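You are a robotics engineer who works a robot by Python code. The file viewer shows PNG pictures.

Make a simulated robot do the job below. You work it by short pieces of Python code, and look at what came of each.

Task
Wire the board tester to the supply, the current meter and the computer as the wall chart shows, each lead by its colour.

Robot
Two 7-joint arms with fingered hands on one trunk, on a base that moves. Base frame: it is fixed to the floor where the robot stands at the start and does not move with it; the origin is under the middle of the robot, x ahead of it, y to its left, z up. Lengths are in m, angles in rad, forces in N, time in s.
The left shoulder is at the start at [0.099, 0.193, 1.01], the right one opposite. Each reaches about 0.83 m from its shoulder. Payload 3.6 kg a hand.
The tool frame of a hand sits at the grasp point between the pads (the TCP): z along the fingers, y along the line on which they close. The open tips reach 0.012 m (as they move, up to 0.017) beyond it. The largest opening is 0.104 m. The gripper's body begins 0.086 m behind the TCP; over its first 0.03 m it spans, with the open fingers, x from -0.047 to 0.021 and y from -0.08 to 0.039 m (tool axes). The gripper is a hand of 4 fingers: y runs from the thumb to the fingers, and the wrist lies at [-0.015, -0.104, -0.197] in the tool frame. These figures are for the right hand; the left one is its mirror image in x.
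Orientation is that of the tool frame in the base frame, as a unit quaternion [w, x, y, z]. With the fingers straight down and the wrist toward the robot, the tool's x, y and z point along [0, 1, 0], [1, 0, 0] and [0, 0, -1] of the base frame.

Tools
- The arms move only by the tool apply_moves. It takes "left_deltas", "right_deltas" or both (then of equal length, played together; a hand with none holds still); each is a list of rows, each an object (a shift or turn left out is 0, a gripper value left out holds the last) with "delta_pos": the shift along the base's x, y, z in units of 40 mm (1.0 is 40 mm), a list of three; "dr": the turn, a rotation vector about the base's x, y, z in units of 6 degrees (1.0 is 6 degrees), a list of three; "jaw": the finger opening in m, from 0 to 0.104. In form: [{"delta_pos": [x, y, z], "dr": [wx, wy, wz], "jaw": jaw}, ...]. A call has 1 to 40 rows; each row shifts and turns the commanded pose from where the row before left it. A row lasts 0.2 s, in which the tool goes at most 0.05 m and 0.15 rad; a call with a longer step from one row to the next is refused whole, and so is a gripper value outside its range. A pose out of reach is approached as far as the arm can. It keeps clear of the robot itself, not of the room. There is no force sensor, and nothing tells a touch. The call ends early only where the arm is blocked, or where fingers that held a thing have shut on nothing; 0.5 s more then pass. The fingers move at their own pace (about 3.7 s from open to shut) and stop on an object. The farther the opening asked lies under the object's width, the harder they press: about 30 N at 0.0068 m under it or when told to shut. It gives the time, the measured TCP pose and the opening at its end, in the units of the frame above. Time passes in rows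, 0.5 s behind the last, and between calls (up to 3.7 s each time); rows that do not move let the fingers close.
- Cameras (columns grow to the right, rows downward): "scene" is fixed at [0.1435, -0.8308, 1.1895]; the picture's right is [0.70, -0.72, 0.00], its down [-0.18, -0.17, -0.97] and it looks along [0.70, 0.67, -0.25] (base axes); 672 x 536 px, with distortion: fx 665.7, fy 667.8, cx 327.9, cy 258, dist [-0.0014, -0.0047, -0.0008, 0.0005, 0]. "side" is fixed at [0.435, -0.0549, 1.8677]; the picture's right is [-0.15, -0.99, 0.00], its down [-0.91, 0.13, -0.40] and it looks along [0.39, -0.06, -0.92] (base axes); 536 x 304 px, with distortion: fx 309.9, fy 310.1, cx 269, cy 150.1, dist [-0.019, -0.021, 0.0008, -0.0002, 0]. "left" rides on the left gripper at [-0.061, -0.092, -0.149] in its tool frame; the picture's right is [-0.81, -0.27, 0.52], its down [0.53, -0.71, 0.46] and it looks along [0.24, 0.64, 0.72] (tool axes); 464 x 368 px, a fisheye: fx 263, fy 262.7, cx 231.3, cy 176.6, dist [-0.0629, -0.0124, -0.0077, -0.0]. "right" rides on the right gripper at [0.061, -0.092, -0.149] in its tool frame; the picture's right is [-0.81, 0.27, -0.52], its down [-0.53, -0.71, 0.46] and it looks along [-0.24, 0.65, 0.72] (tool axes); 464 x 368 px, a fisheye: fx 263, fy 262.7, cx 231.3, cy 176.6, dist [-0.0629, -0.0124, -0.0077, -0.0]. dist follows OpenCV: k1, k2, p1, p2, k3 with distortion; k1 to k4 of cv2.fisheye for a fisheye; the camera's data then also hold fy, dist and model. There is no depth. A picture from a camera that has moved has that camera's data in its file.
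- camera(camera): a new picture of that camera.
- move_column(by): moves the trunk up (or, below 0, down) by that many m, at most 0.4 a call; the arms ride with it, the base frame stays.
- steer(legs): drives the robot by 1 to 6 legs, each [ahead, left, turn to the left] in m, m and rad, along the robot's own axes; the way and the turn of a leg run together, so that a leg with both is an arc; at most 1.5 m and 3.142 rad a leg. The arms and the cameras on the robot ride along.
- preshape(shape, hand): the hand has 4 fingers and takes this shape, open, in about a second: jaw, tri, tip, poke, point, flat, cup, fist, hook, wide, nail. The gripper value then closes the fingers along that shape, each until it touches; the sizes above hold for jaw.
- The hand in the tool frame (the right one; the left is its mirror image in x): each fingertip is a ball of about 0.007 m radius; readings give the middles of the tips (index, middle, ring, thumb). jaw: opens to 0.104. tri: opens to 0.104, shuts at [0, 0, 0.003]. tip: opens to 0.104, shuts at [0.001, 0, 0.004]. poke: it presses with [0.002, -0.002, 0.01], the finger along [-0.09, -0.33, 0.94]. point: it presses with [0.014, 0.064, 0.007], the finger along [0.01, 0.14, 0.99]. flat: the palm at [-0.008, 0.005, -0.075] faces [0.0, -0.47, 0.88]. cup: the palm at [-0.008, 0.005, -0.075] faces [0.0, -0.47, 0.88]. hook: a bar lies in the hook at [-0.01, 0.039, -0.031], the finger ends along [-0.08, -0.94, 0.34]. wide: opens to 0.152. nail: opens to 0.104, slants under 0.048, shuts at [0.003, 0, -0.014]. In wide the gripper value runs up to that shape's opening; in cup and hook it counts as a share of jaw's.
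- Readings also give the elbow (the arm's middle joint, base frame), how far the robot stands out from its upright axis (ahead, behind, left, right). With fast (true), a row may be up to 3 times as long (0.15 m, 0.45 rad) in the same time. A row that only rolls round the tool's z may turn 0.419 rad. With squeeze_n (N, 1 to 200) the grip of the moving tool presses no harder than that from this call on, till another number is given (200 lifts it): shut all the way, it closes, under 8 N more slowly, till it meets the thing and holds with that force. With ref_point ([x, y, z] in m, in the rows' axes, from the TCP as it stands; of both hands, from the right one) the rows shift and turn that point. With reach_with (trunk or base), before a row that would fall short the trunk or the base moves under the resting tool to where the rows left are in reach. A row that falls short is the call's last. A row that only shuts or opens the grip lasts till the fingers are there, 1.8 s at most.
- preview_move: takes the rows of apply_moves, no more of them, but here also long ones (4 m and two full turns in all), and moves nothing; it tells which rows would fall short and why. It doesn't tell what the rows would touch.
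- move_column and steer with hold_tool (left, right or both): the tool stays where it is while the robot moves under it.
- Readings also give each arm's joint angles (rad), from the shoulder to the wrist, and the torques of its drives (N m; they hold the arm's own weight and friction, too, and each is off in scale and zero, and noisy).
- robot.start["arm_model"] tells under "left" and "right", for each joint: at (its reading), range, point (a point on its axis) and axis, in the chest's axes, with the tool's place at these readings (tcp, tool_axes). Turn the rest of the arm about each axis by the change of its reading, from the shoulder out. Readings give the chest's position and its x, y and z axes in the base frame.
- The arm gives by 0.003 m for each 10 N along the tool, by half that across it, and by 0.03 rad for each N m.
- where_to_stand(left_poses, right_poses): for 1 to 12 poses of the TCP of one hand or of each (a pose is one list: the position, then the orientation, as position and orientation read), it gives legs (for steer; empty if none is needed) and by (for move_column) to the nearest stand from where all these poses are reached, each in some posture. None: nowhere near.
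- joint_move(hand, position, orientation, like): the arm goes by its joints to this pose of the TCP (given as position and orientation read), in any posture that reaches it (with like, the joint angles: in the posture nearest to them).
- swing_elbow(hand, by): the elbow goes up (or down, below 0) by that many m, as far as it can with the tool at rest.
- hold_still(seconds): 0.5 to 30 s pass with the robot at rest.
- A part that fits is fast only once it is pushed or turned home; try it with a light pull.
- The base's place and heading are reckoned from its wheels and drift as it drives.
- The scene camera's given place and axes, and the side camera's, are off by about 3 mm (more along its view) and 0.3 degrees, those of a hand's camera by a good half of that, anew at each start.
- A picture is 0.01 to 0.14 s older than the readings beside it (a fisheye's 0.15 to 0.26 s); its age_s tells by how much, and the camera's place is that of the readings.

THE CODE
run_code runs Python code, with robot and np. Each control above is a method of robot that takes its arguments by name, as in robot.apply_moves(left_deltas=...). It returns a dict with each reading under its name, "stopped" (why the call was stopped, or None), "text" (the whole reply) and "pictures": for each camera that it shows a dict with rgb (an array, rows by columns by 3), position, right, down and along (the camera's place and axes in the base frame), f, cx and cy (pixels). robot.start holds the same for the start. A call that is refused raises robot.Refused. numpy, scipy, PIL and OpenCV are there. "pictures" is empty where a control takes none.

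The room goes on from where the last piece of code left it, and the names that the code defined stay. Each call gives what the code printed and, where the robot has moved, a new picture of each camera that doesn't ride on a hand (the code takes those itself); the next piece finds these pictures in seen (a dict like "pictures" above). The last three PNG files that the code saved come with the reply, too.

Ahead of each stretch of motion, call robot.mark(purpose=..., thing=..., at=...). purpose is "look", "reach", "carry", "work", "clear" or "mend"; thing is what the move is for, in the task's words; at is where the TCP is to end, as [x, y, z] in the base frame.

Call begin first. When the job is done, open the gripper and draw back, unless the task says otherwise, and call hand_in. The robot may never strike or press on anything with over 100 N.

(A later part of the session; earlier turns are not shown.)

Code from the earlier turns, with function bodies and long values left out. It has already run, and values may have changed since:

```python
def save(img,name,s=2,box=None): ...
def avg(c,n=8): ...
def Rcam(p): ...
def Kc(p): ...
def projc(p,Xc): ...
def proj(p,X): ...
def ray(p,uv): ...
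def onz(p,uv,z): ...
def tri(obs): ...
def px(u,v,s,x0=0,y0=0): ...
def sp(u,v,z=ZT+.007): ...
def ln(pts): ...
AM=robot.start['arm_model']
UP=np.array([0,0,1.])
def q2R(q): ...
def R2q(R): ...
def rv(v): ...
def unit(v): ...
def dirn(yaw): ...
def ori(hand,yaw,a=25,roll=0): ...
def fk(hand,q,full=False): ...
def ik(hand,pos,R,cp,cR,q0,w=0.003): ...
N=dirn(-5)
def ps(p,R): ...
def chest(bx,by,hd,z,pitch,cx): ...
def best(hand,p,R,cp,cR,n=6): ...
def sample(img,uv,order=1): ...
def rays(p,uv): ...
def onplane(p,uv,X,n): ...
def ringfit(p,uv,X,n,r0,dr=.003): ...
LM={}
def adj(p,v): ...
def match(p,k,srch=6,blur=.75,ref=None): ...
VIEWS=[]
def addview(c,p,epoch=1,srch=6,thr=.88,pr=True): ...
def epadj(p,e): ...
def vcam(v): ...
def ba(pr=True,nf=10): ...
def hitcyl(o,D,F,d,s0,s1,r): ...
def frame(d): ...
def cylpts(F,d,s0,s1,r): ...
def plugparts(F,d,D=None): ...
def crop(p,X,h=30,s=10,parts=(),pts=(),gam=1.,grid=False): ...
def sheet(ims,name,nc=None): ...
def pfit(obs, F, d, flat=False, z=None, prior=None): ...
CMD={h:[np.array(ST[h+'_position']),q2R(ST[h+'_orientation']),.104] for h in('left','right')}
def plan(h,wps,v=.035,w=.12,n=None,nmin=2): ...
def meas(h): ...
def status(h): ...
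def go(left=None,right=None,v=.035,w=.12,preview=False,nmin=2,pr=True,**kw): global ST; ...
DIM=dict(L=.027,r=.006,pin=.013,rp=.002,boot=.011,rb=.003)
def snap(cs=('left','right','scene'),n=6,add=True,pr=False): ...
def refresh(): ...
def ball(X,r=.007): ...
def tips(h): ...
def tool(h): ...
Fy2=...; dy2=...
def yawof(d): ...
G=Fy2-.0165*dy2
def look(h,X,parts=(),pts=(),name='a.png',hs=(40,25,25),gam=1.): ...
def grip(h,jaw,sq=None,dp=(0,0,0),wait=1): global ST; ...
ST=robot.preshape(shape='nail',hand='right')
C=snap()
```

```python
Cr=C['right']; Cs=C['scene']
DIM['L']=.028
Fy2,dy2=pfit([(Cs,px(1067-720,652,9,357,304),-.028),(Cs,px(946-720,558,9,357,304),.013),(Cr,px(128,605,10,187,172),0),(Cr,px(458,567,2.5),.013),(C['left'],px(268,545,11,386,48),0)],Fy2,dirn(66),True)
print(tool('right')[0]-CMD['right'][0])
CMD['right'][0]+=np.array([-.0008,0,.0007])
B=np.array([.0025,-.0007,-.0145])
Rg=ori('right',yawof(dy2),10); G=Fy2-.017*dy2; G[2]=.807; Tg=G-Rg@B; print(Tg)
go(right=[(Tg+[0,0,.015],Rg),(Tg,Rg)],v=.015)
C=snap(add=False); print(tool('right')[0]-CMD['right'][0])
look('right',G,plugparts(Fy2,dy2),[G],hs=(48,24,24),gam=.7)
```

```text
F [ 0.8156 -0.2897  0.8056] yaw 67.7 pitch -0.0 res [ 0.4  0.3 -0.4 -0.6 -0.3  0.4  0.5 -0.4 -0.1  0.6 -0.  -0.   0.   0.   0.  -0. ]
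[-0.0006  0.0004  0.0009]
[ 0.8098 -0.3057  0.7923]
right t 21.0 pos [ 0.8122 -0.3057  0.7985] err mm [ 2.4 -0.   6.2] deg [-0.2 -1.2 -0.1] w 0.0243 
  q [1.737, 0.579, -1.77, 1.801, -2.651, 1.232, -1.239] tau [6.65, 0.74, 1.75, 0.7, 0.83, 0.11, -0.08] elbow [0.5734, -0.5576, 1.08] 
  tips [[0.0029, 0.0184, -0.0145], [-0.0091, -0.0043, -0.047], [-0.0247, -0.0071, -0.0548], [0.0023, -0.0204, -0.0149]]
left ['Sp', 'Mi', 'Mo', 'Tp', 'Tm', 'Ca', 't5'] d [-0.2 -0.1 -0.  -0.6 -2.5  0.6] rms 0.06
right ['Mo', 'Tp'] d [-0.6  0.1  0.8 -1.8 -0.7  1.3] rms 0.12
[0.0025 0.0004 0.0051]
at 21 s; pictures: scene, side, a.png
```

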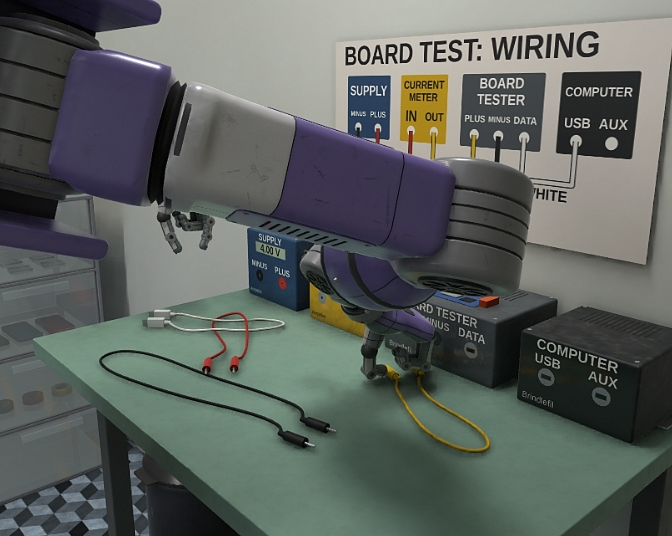

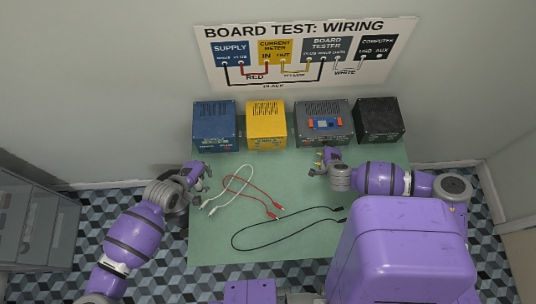

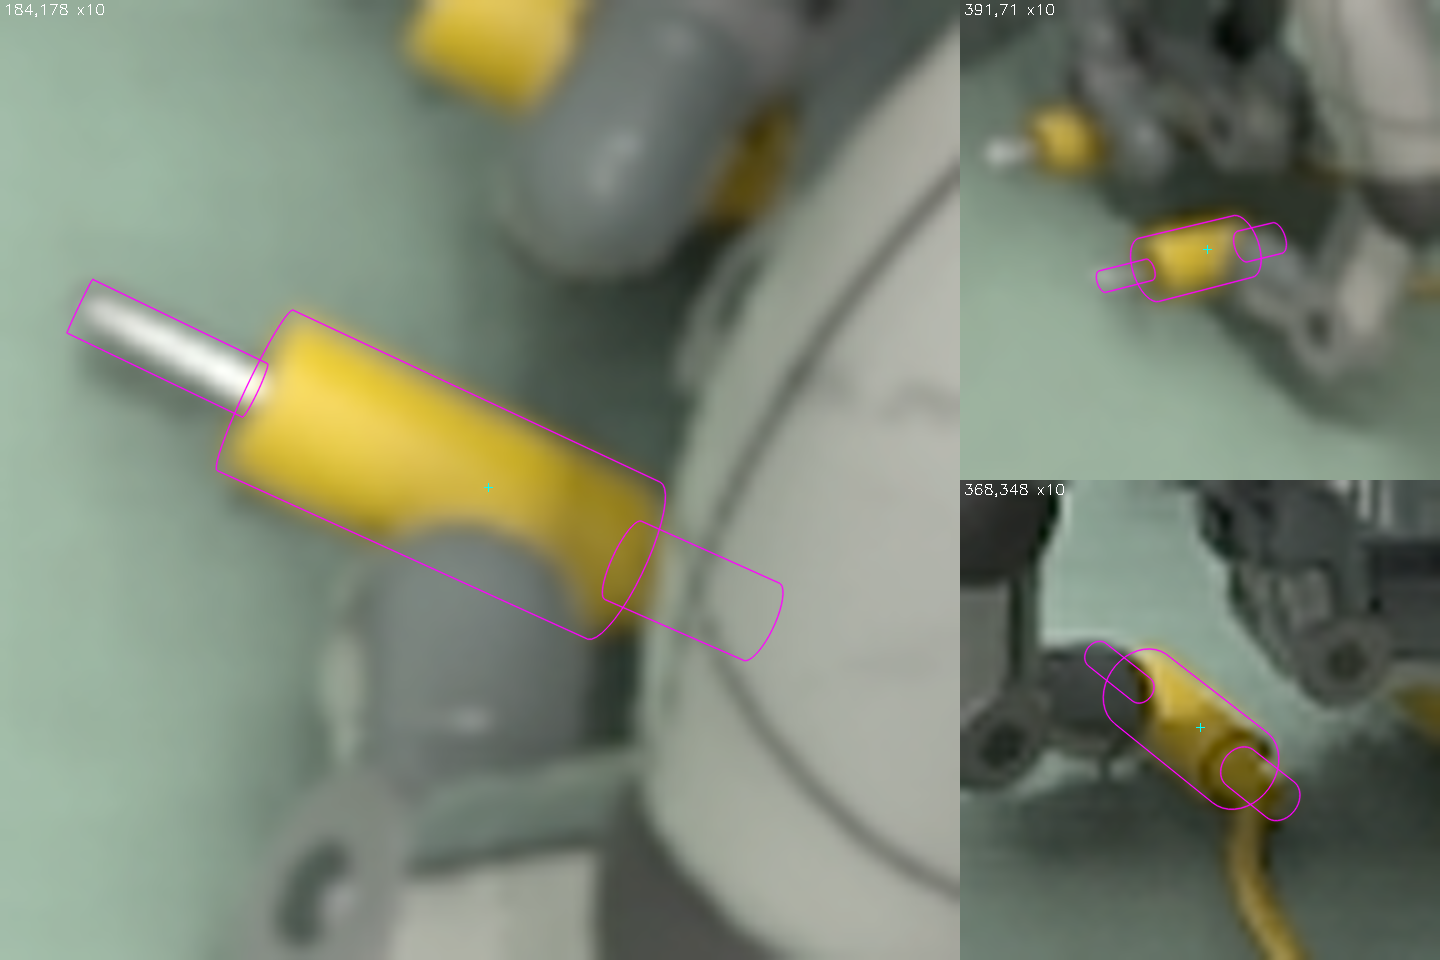

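```python
yv=Rg[:,1]
go(right=[(Tg-.002*yv+[0,0,.005],),(Tg-.0055*yv+[0,0,.001],)],v=.01)
C=snap(add=False); print(tool('right')[0]-CMD['right'][0])
look('right',G,plugparts(Fy2,dy2),[G],hs=(48,24,24),gam=.7)
```

```text
right t 22.5 pos [ 0.8061 -0.3029  0.7992] err mm [1.4 0.7 5.9] deg [-0.2 -1.2 -0.1] w 0.0257 
  q [1.731, 0.578, -1.77, 1.82, -2.658, 1.25, -1.227] tau [6.79, -0.05, 2.64, 0.86, 0.64, -0.03, -0.06] elbow [0.5744, -0.5583, 1.0792] 
  tips [[0.002, 0.0209, -0.0141], [-0.0091, -0.0043, -0.047], [-0.0247, -0.0071, -0.0548], [0.0023, -0.0204, -0.0149]]
left ['Sp', 'Mi', 'Mo', 'Tp', 'Tm', 'Ca', 't5'] d [-0.1  0.   0.  -0.8 -2.3  0.4] rms 0.06
right ['Mo', 'Tp'] d [ 0.   0.1 -0.7  0.5 -1.4  0.3] rms 0.07
[0.001  0.0012 0.0063]
at 22 s; pictures: scene, side, a.png
```

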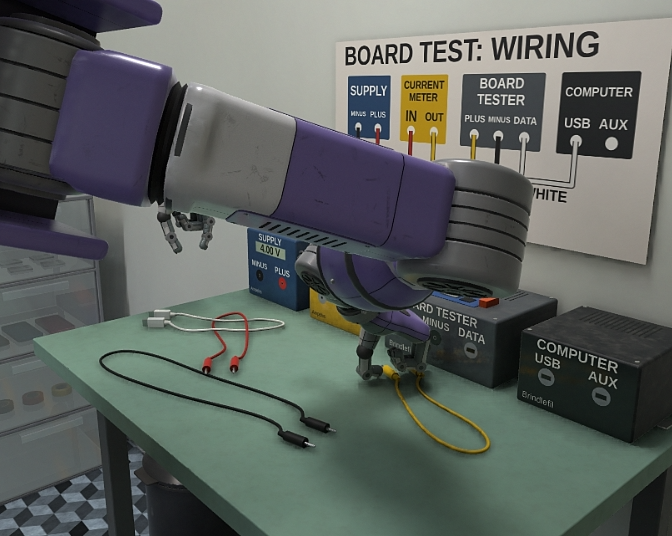

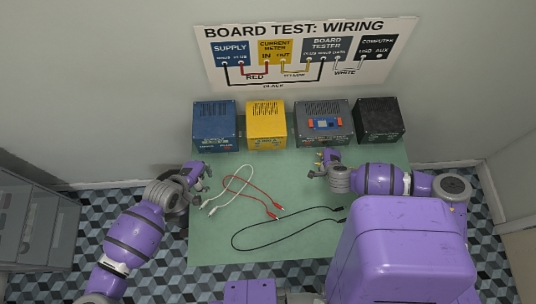

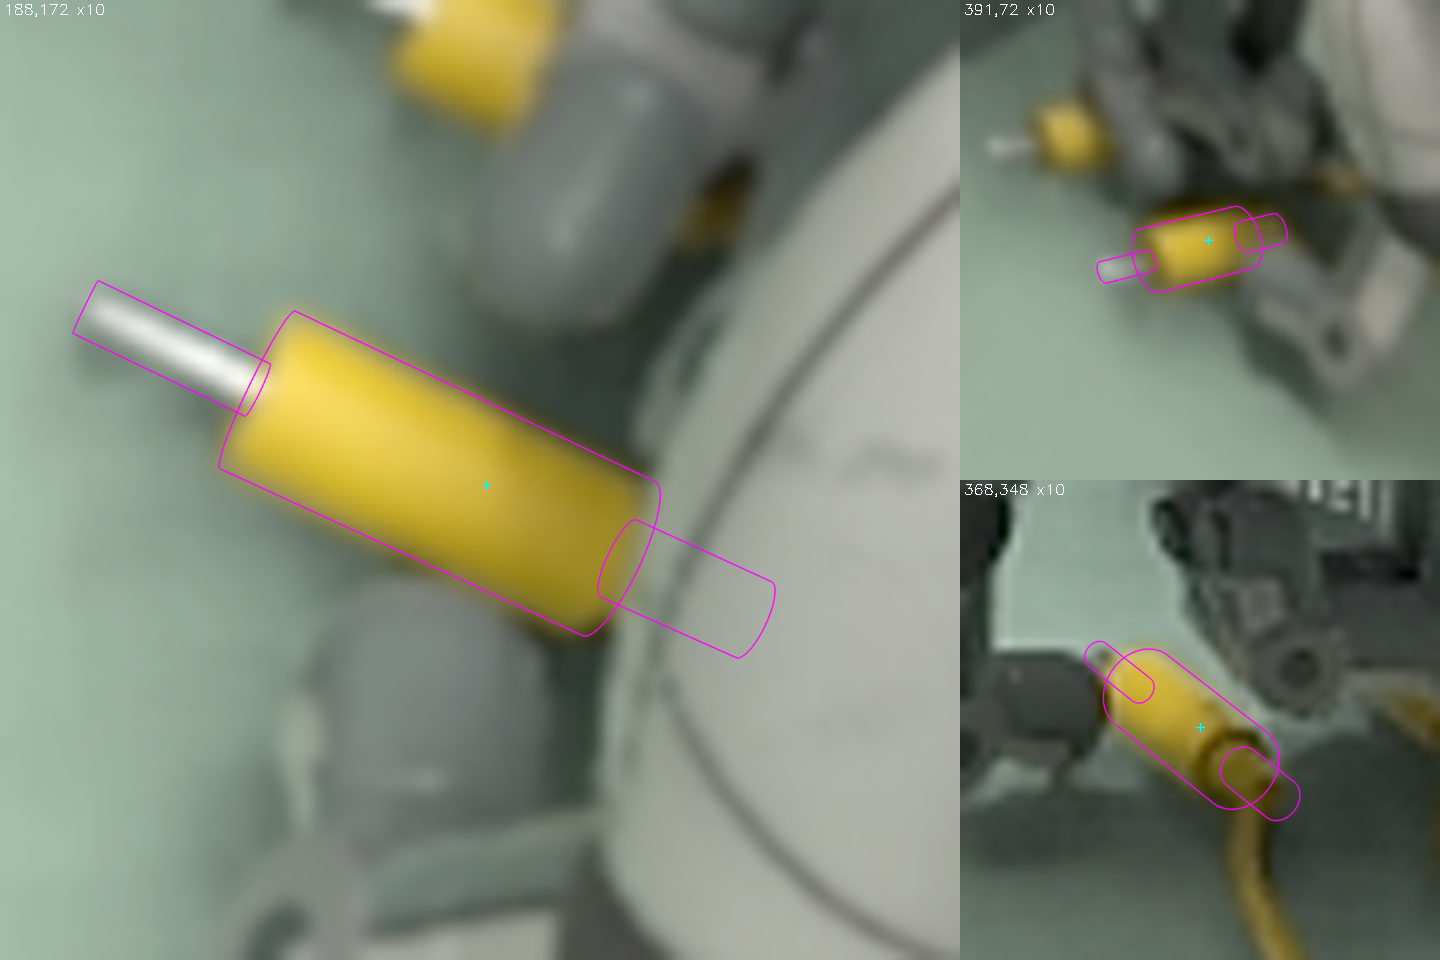

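```python
def jac(h,q):
    m=AM[h]; R=np.eye(3); t=np.zeros(3); cR=np.array(ST['chest axes']).T; cols=[]; tcp=fk(h,q)[0]
    for i in range(7):
        p=np.array(m['point'][i]); a=R@unit(m['axis'][i]); o=R@p+t
        cols.append(np.r_[cR@np.cross(a,tcp-o),cR@a]); Ri=rv(unit(m['axis'][i])*(q[i]-m['at'][i])); t=t+R@(p-Ri@p); R=R@Ri
    return np.array(cols)
J=jac('right',ST['right_joint angles']); SG=np.array([.4,.4,.4,.2,.08,.07,.04])
dt=(np.array([6.65,0.74,1.75,0.7,0.83,0.11,-0.08])+[6.79,-0.05,2.64,0.86,0.64,-0.03,-0.06])/2-np.array([11.3,.9,7.4,1.3,-.5,.1,.01])
p,R=meas('right')
for y in(-.05,-.035,-.02,0,.02,.035,.05):
    c=R@[0,y,-.01]; A=-(J[:,:3]+np.cross(J[:,3:],c)); F,res,_,_=np.linalg.lstsq(A/SG[:,None],dt/SG,rcond=None); print(y,F,res)
print(robot.camera(camera='right').keys())
sheet([crop(C['left'],G+[0,0,.025],40,9,gam=.6),crop(C['scene'],G+[0,0,.01],45,8,gam=.5)],'a.png')
save(C['right']['rgb'],'b.png',2.5)
```

```text
-0.05 [ 1.0864 -2.1248 12.7991] [34.3374]
-0.035 [ 0.7035 -1.739  12.4369] [26.1585]
-0.02 [ 0.3798 -1.3832 11.9897] [21.0223]
0 [ 0.0199 -0.9775 11.3212] [18.4856]
0.02 [-0.2836 -0.66   10.6273] [20.1751]
0.035 [-0.4858 -0.4763 10.1141] [23.6781]
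0.05 [-0.6702 -0.3318  9.6172] [28.6554]
dict_keys(['stopped', 'text', 'taken', 'pictures'])
at 22 s; pictures: a.png, b.png
```

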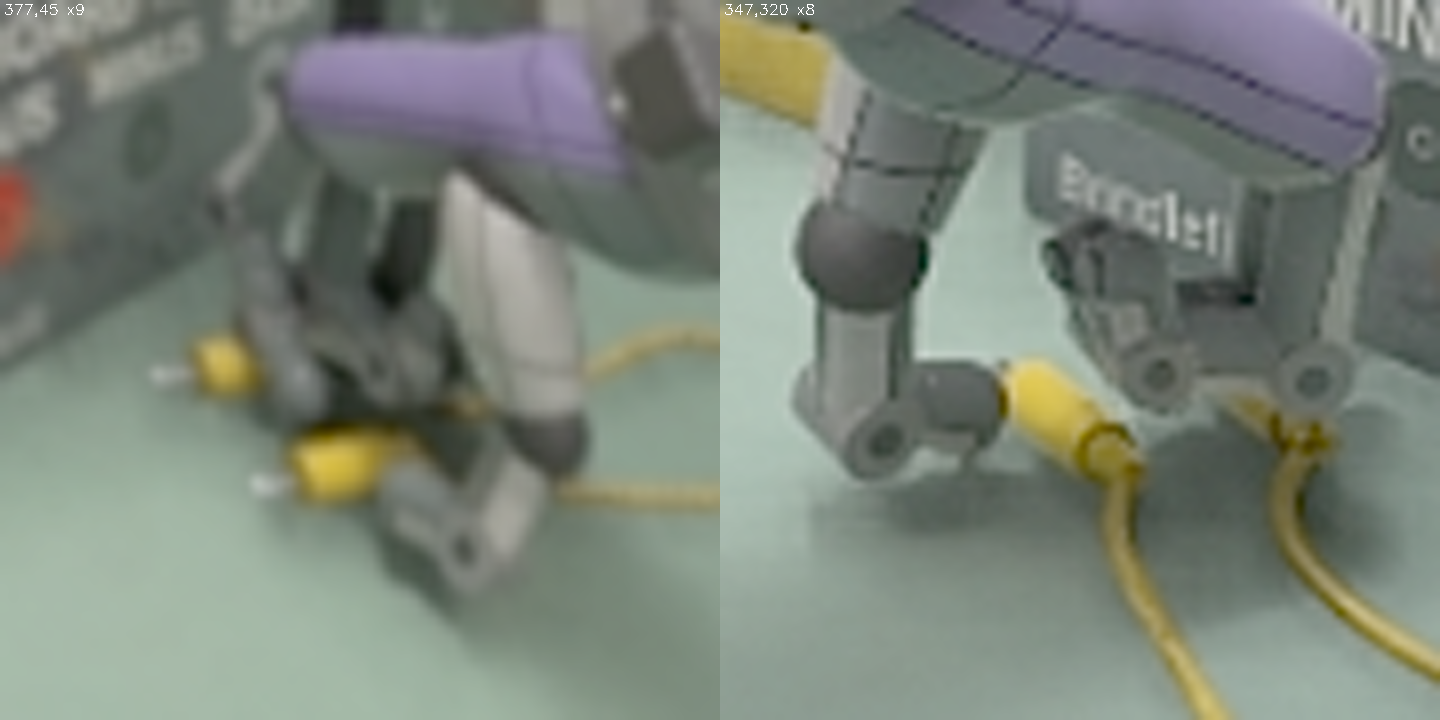

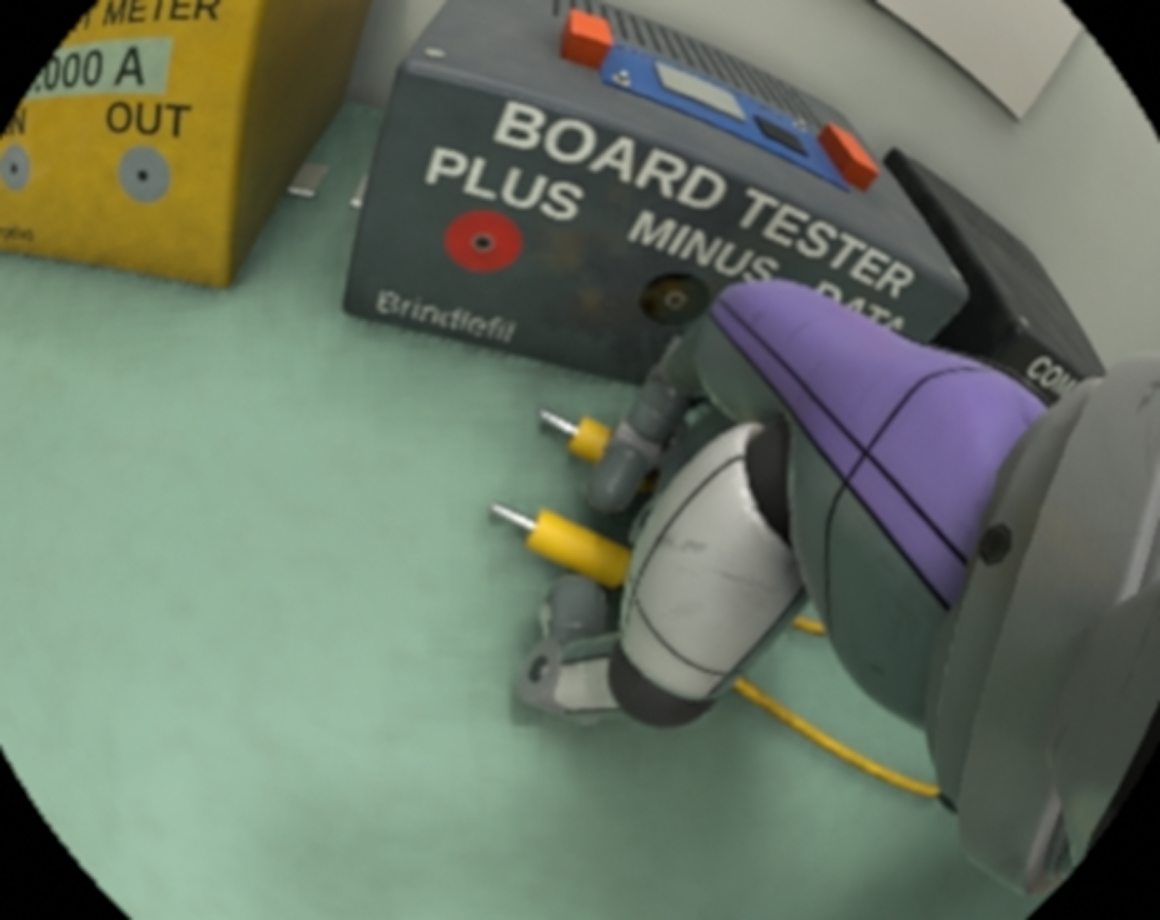

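```python
p,R=tool('right'); Cr,Cl,Cs=C['right'],C['left'],C['scene']
T=lambda X:(X-p)@R
for n,a,b in(('ball',(609,487),(300,392)),('dip',(636,447),(258,335)),('y1front',(578,432),(197,368)),('y1tip',(540,413),(152,375)),('thumb',(578,603),(412,497))):
    X,e=tri([(Cr,px(*a,2.5)),(Cl,px(*b,9,377,45))]); print(n,X,T(X),np.round(e,1))
for n,uv in(('pip',(222,200)),('dip',(245,335)),('mcp',(280,80)),('nail',(290,425))): X=onplane(Cl,px(*uv,9,377,45),p+.008*R[:,0],R[:,0])[0]; print(n,X,T(X))
for n,uv in(('rpip',(1310-720,380)),('rdip',(1158-720,373))): X=onplane(Cs,px(*uv,8,347,320),p-.034*R[:,0],R[:,0])[0]; print(n,X,T(X))
print(T(Fy2))
```

```text
ball [ 0.8263 -0.3103  0.8127] [ 0.0028  0.0223 -0.0124] [-0.2  0.9 -0.2 -0.3]
dip [ 0.8432 -0.3219  0.8124] [-0.0015  0.0423 -0.0124] [ 0. -0.  0.  0.]
y1front [ 0.8514 -0.3065  0.805 ] [ 0.0141  0.0439 -0.002 ] [ 0.1 -0.3  0.1  0.1]
y1tip [ 0.857  -0.2945  0.8049] [0.0271 0.0445 0.0005] [ 0.2 -0.7  0.1  0.3]
thumb [ 0.7898 -0.2968  0.8143] [ 0.0019 -0.0166 -0.0149] [-0.   0.8 -0.2 -0.2]
pip [ 0.8558 -0.3222  0.8412] [ 0.008   0.0546 -0.0397]
dip [ 0.8423 -0.312   0.817 ] [ 0.008   0.0378 -0.0155]
mcp [ 0.8432 -0.3242  0.8776] [ 0.008   0.0446 -0.0769]
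nail [ 0.8242 -0.3028  0.8079] [ 0.008   0.0174 -0.0066]
rpip [ 0.8152 -0.3488  0.8259] [-0.034   0.0269 -0.0324]
rdip [ 0.7871 -0.3388  0.8332] [-0.034  -0.0028 -0.0404]
[ 0.0163  0.0044 -0.0031]
at 22 s; pictures: none, as the robot has not moved
```

```python
T0=CMD['right'][0].copy()
go(right=[(T0-.002*yv+[0,0,.005],None,.019),(T0-.006*yv+[0,0,.003],),(T0-.010*yv+[0,0,0],)],v=.006)
C=snap(add=False); print(tool('right')[0]-CMD['right'][0])
look('right',G-.012*yv,plugparts(Fy2,dy2),[G],hs=(60,24,24),gam=.7)
```

```text
right t 24.2 pos [ 0.7963 -0.299   0.7938] err mm [0.8 0.8 0.5] deg [-0.1 -0.1 -0.2] w 0.0199 
  q [1.721, 0.578, -1.775, 1.843, -2.655, 1.267, -1.215] tau [10.87, 0.77, 7.09, 1.67, -0.58, 0.17, 0.08] elbow [0.5719, -0.5584, 1.0779] 
  tips [[0.0022, 0.0176, -0.0124], [-0.0078, -0.0048, -0.0483], [-0.0247, -0.0071, -0.0548], [0.0028, -0.0177, -0.0156]]
left ['Sp', 'Mi', 'Mo', 'Tp', 'Tm', 'Td', 'Cu', 'Ca', 't5'] d [ 0.7 -0.1  0.3 -1.3  0.5  0.1] rms 0.04
right ['Mi', 'Mo', 'Tp'] d [-0.3 -1.   0.3  1.7  0.4  2.1] rms 0.07
[0.0021 0.0011 0.0009]
at 24 s; pictures: scene, side, a.png
```

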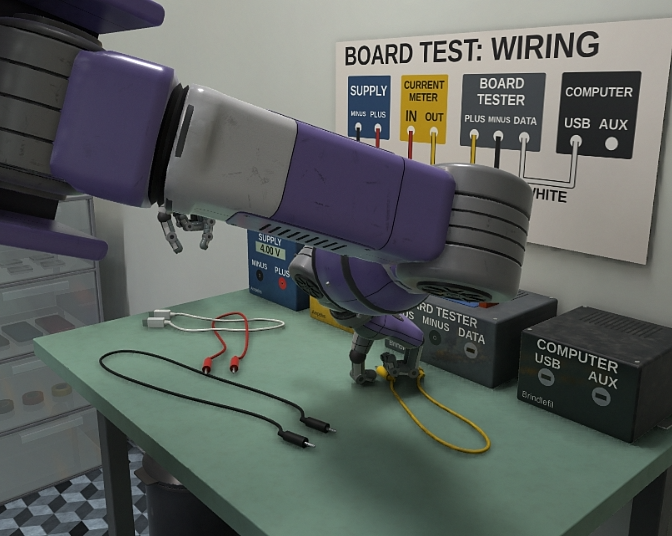

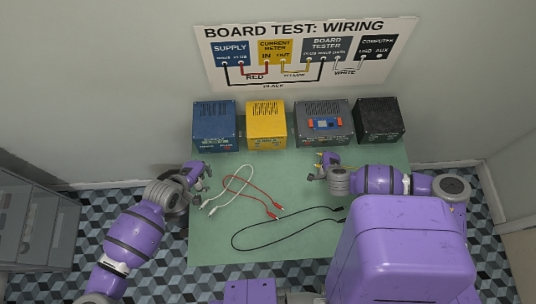

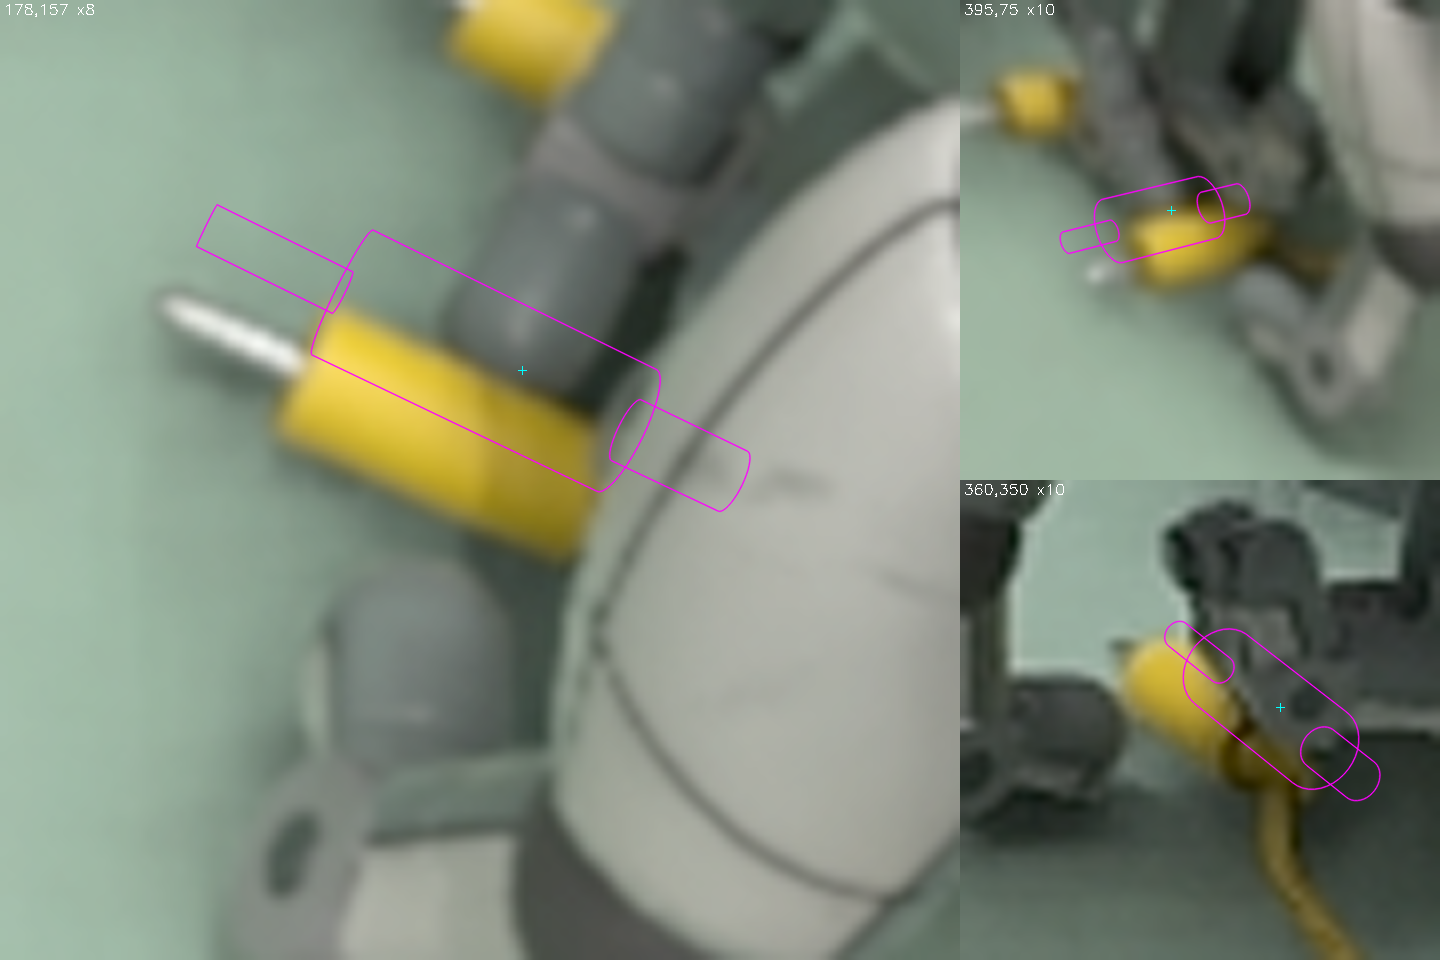

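```python
grip('right',0,5,np.array([0,0,-.0025]),wait=2)
C=snap(add=False); print(tool('right')[0]-CMD['right'][0])
look('right',G-.012*yv,hs=(48,24,24),gam=.7)
```

```text
None
right t 26.2 pos [ 0.7949 -0.2996  0.7926] err mm [-0.6  0.2  1.8] deg [-0.  -0.2 -0.2] w 0.0071 
  q [1.717, 0.576, -1.775, 1.84, -2.662, 1.264, -1.213] tau [9.91, 0.84, 5.52, 1.47, -0.14, 0.1, -0.06] elbow [0.5727, -0.5586, 1.0772] 
  tips [[0.0042, 0.0092, -0.0142], [-0.0083, -0.0043, -0.0541], [-0.0249, -0.0071, -0.0627], [0.0026, -0.0126, -0.0156]]
left ['Sp', 'Mi', 'Mo', 'Tp', 'Tm', 'Td', 'Cu', 'Ca', 't5'] d [ 0.7 -0.1  0.2 -1.5  0.6  0.1] rms 0.04
right ['Mi', 'Mo', 'Tp'] d [-0.2 -0.9  0.2  1.7 -0.1  2.2] rms 0.05
[0.0006 0.0006 0.0022]
at 26 s; pictures: scene, side, a.png
```

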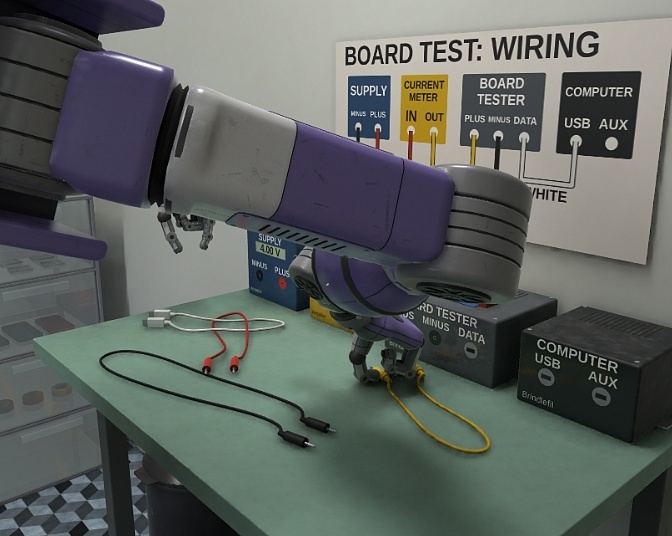

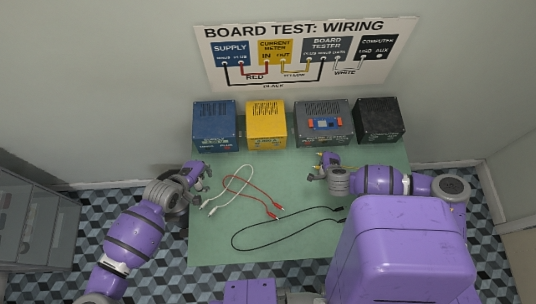

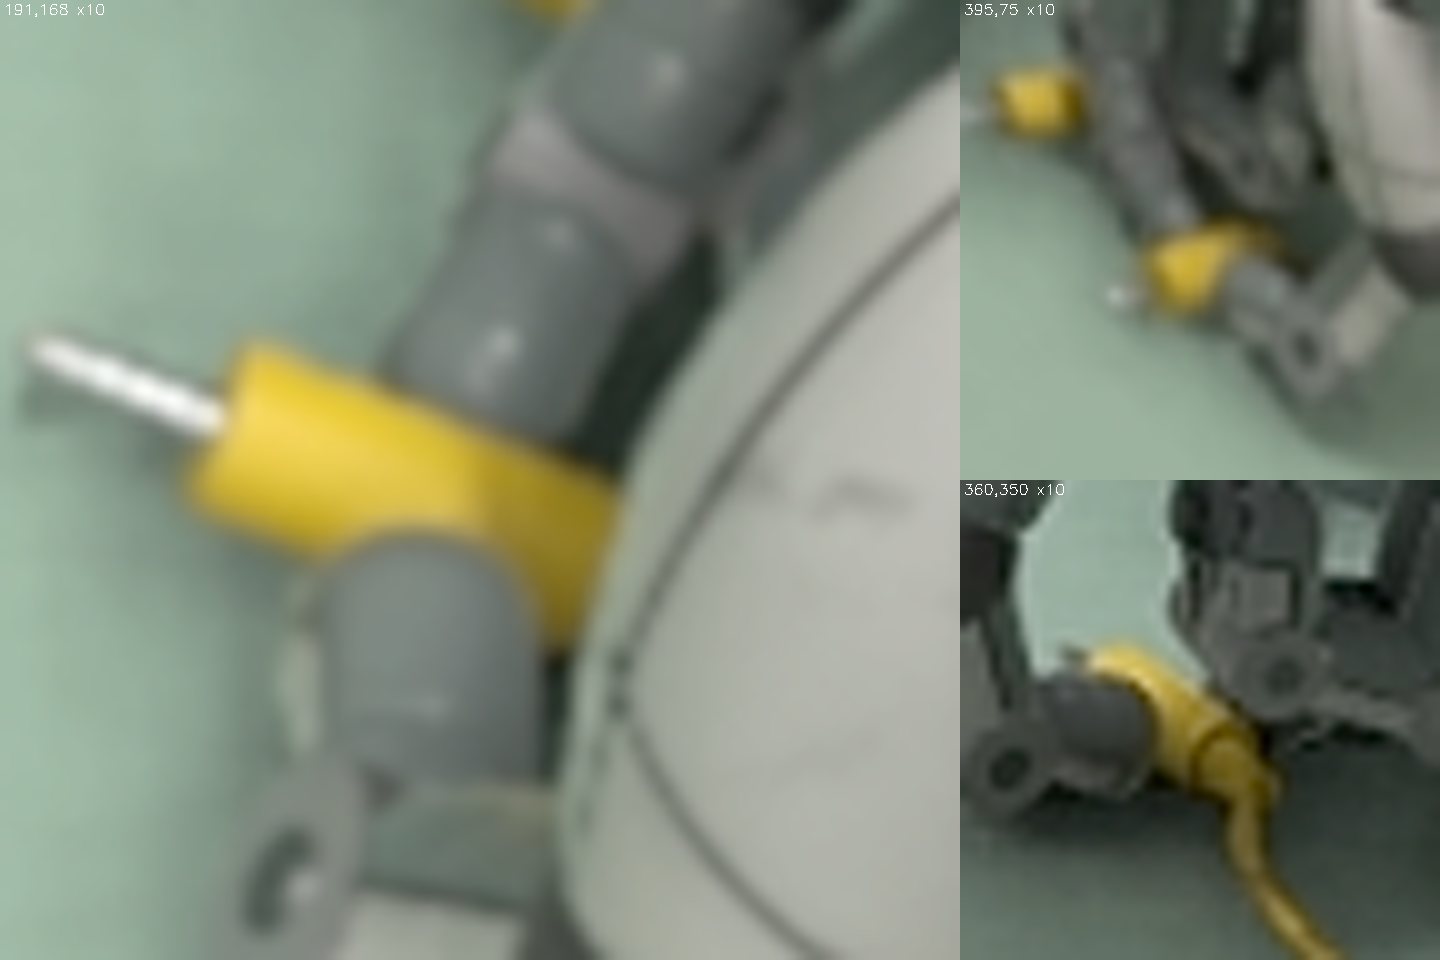

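```python
Cg=C
robot.mark(purpose='carry',thing='yellow lead',at=(LM['Mo']['X']-.045*N).tolist())
go(right=[(CMD['right'][0]+[0,0,.028],)],v=.008)
C=snap(); print(tool('right')[0]-CMD['right'][0])
look('right',tips('right').mean(0),hs=(48,24,24),gam=.7)
sheet([crop(c['right'],np.array([235,215]),48,7) for c in(Cg,C)],'b.png')
```

```text
right t 27.7 pos [ 0.7963 -0.3012  0.8205] err mm [ 0.8 -1.4  1.7] deg [-0.1 -0.1 -0.2] w 0.0069 
  q [1.765, 0.599, -1.749, 1.894, -2.608, 1.306, -1.236] tau [10.91, -0.33, 7.46, 1.16, -0.46, 0.12, -0.02] elbow [0.5736, -0.5616, 1.0917] 
  tips [[0.0036, 0.0095, -0.0132], [-0.0081, -0.0031, -0.054], [-0.0254, -0.0049, -0.0622], [0.0028, -0.0137, -0.0153]]
left ['Sp', 'Mi', 'Mo', 'Tp', 'Tm', 't5'] d [ 0.4  0.   0.3 -1.1  1.3  0. ] rms 0.05
right ['Mi', 'Mo', 'Tp'] d [-1.1 -0.2  0.4 -0.3 -1.8 -0.2] rms 0.22
[ 0.0013 -0.0002  0.001 ]
at 28 s; pictures: scene, side, a.png, b.png
```

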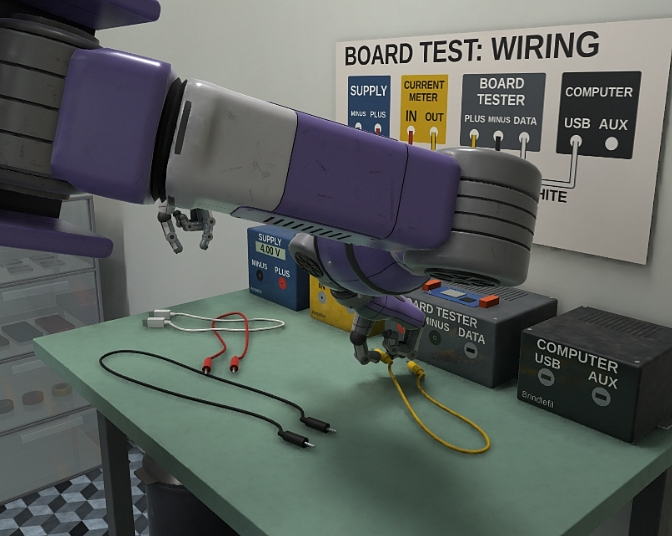

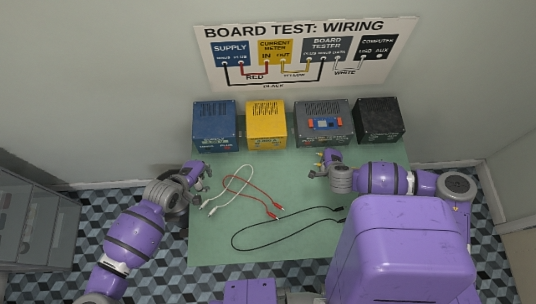

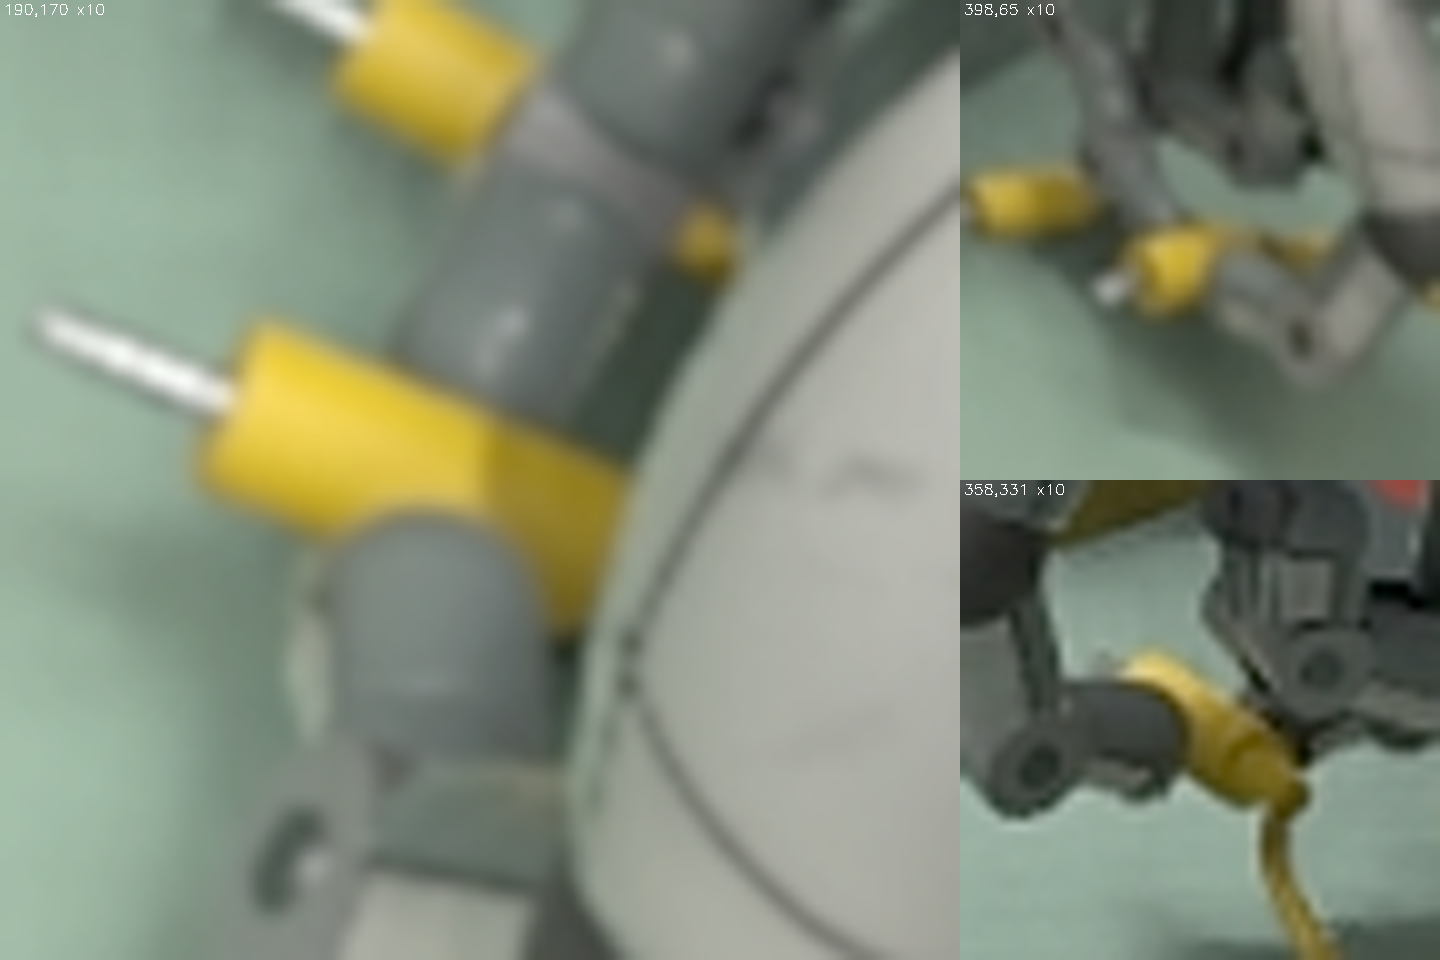

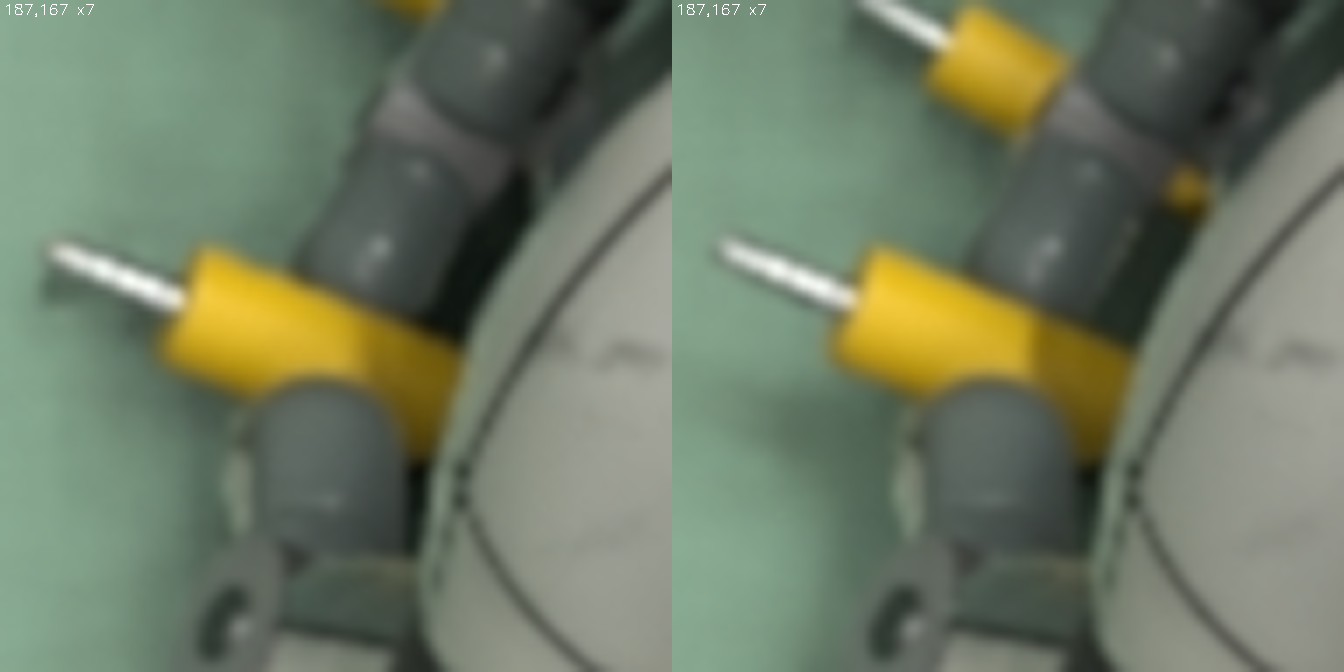

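```python
_match=match
def match(p,k,srch=6,blur=.75):
    i=LM[k].get('rv',0); return _match(p,k,srch,blur if i==0 else .5,vcam(VIEWS[i]))
V=[vcam(v) for v in VIEWS]; new=[]
def addlm(k,i,uv,X,n,rad):
    uv=np.array(uv,float); LM[k]=dict(ref=uv,X=onplane(V[i],uv,X,n)[0],n=n,rad=rad,rv=i); VIEWS[i]['obs'][k]=uv; new.append(k)
for k,uv,s in(('pS',px(200,250,5,230,200),'Sp'),('pM1',px(490,370,5,230,200),'Mi'),('pM2',px(590,405,5,230,200),'Mo'),('pT1',px(160,192,4,370,260),'Tp'),('pT2',px(270,232,4,370,260),'Tm'),('pT3',px(390,272,4,370,260),'Td'),('pC1',px(720,375,4,370,260),'Cu'),('pC2',px(935,443,4,370,260),'Ca')):
    addlm(k,0,uv,LM[s]['X'],N,.017)
for k,i,uv,z in(('vM1',4,(560,322),.914),('vM2',4,(632,280),.914),('vT1',7,(352,118),.893),('vT2',7,(522,130),.893),('vS1',6,(290,182),.931),('vS2',6,(368,142),.931)):
    addlm(k,i,px(*uv,2),np.array([0,0,z]),-UP,.024)
for k,i,uv,z in(('sT1',7,(242,213),.893),('sM2',7,(125,181),.914),('sM1',6,(548,152),.914),('sS2',6,(472,166),.931),('sT2',4,(907,217),.893),('sC1',5,(374,363),.893)):
    addlm(k,i,px(*uv,2),np.array([0,0,z]),-UP,.0055)
for i,v in enumerate(VIEWS):
    o=[]
    for k in new:
        if k in v['obs']: continue
        m=match(V[i],k,2)
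        if m and m[1]>.93 and np.linalg.norm(m[0]-proj(V[i],LM[k]['X']))<2.5: v['obs'][k]=m[0]; o.append(k+str(np.round(m[0]-proj(V[i],LM[k]['X']),1)))
    print(i,v['c'],' '.join(o))
import time; t=time.time(); ba(nf=8); print(time.time()-t); refresh()
print({k:LM[k]['X'] for k in new})
for i,v in enumerate(VIEWS):
    c=vcam(v); print(i,np.round(v['d']*1e3,1),{k:np.round(proj(c,LM[k]['X'])-u,2).tolist() for k,u in v['obs'].items() if np.linalg.norm(proj(c,LM[k]['X'])-u)>.35})
```

```text
0 scene 
1 side sC1[-0.   0.1]
2 left pS[-0.1  0. ] pM1[-0.1 -0. ] pM2[-0.   0.1] pT1[-0.1  0. ] pT2[ 0.1 -0. ] vM1[0.1 0.4] vS2[-0.2 -0.3] sS2[ 0.1 -0.2] sT2[-0.1 -0.5]
3 right pS[-0.1 -0. ] pM1[ 0.1 -0. ] pM2[-0.  0.] sT1[0.1 0.5] sS2[0.7 0.6]
4 left pM1[-0.2 -0.1] pM2[-0.1 -0.1] pT2[ 0.1 -0.1] vT2[0.2 0. ] sT1[ 1.  -0.1] sS2[ 0.3 -2. ]
5 right pM1[0.1 0.1] pM2[0.1 0. ] pT1[ 0.  -0.1] pT2[ 0.1 -0.2] vM1[0.2 0. ] vM2[0.1 0. ] vS2[1.5 0.1] sT1[-0.2  0.3] sT2[-0.4 -0.1]
6 left pM1[-0.2  0.3] pM2[-0.2  0.3] pT1[-0.1  0.1] pT2[0.1 0.1] pT3[-0.  0.] vM1[-0.3  0.3] sT1[ 0.9 -0.5] sT2[ 0.2 -0.2]
7 right pM1[0.1 0.2] pM2[0.1 0.3] pT1[-0.4 -0. ] pT2[-0.3  0.1] vM1[0.  0.3] vM2[0.  0.2] sC1[ 0.8 -0. ]
8 left pM1[-0.2  0.2] pM2[-0.1  0.2] pT1[-0.2  0.1] pT2[0.1 0.1] pT3[-0.1 -0.1] pC1[ 0.2 -0.1] pC2[0. 0.] vM1[-0.1  0.4] vS1[-0.2 -0.4] vS2[-0.  0.] sT1[ 1.  -0.4] sM1[0. 0.] sS2[-0.   0.1] sT2[ 0.2 -0.3] sC1[ 0.5 -0.4]
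9 right pM2[-0.4  0.3] pT1[-0.2  0.3] pT2[0.  0.4] pC1[-0.5  0.2] pC2[-0.5  0.2] vM2[-0.2 -0. ] sT1[ 0.4 -0.7]
10 left pM1[-0.3  0.2] pM2[-0.2  0.2] pT1[-0.2 -0.1] pT2[ 0.1 -0. ] vM1[-0.1  0.5] vS1[-0.1 -0.2] vS2[0.  0.1] sT1[ 1.  -0.4] sM1[-0.1  0. ] sS2[-0.1  0. ] sT2[ 0.3 -0.3] sC1[ 0.4 -0.5]
11 right pM2[-0.1  0.3] pT1[-0.3  0.1] pT2[-0.4  0.2] vT2[0.2 0.8] sT1[ 1.1 -0.1] sM2[ 0.2 -0.1] sT2[-0.1 -0.4]
12 left pM1[-0.2  0.2] pM2[-0.2  0.2] pT1[-0.1  0. ] pT2[ 0.2 -0. ] pT3[ 0.  -0.1] pC1[ 0.4 -0.1] pC2[0.2 0. ] vM1[-0.1  0.4] vS1[-0.2 -0.3] vS2[0.1 0.2] sM1[-0.1 -0. ] sS2[-0.   0.1] sT2[ 0.2 -0.2] sC1[ 0.6 -0.4]
13 right pM2[-0. -0.] pT1[0.6 0. ] pT2[0.6 0.1] sT1[ 2.  -0.7] sT2[ 0.2 -0.9]
rms [0.04, 0.06, 0.08, 0.09, 0.06, 0.16, 0.08, 14.36, 0.06, 0.05, 0.06, 0.11, 0.06, 0.07]
left [-0.0013  0.0005  0.0006 -0.0045  0.0029 -0.0026]
right [-0.0022 -0.0022  0.0007 -0.0017  0.0015 -0.0029]
Sm[0.9138 0.0959 0.8439] Sp[0.9079 0.0264 0.844 ] Mi[ 0.899  -0.0827  0.8441] Mo[ 0.8931 -0.1522  0.8443] Tp[ 0.8836 -0.2644  0.8441] Tm[ 0.8787 -0.3257  0.8439] Td[ 0.8734 -0.3873  0.844 ] Cu[ 0.8641 -0.4993  0.844 ] Ca[ 0.8584 -0.5688  0.8439]
1.1920604705810547
left [ 0.6 -0.   0.3 -0.8  0.2 -0.2]
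right [-1.7 -0.2  0.4 -0.8  0.9  1.4]
{'pS': array([0.9112, 0.0611, 0.8988]), 'pM1': array([ 0.8979, -0.098 ,  0.8877]), 'pM2': array([ 0.8937, -0.1462,  0.8865]), 'pT1': array([ 0.8826, -0.278 ,  0.8754]), 'pT2': array([ 0.8782, -0.3289,  0.8739]), 'pT3': array([ 0.8741, -0.3802,  0.8737]), 'pC1': array([ 0.8638, -0.5019,  0.8752]), 'pC2': array([ 0.8584, -0.5688,  0.8756]), 'vM1': array([ 1.01  , -0.0898,  0.9132]), 'vM2': array([ 0.9998, -0.1588,  0.9136]), 'vT1': array([-14.6864,   4.3478,  -1.4835]), 'vT2': array([ 0.9891, -0.3835,  0.8933]), 'vS1': array([0.8736, 0.089 , 0.9977]), 'vS2': array([1.0201, 0.021 , 0.9266]), 'sT1': array([ 0.8944, -0.2353,  0.8947]), 'sM2': array([ 0.8981, -0.1803,  0.9142]), 'sM1': array([ 0.9162, -0.0614,  0.9075]), 'sS2': array([ 0.9127, -0.0061,  0.9288]), 'sT2': array([ 0.8774, -0.4164,  0.8944]), 'sC1': array([ 0.8757, -0.4683,  0.8949])}
0 [0. 0. 0. 0. 0. 0.] {}
1 [0. 0. 0. 0. 0. 0.] {}
2 [ 0.1  0.3  0.  -1.1  1.3  1.2] {}
3 [ 0.1 -0.1  0.2  0.3 -1.2  1.7] {'sT1': [0.17, -0.32]}
4 [-0.5  1.1 -0.8 -1.7 -0.8  0.5] {}
5 [ 0.2  0.1 -0.8  2.8 -2.1 -0.8] {'Sm': [-0.22, -0.32], 'vS2': [1.05, -0.27]}
6 [-0.2 -0.9  0.4  0.9  0.7 -1.6] {}
7 [ 1.2  0.9 -0.5 -3.7 -0.1 -4.8] {'vT1': [75.91, 2.88]}
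8 [-0.5 -0.6  0.3  0.9  0.3 -1.4] {}
9 [-0.1 -0.6  0.7 -0.4  3.5  0.6] {}
10 [ 0.4  0.  -0.2 -0.1 -0.4  0.3] {}
11 [ 0.2 -0.2 -0.   1.2 -0.3  0.7] {'vT2': [-0.09, -0.4]}
12 [ 0.6 -0.   0.3 -0.8  0.2 -0.2] {}
13 [-1.7 -0.2  0.4 -0.8  0.9  1.4] {}
at 28 s; pictures: none, as the robot has not moved
```

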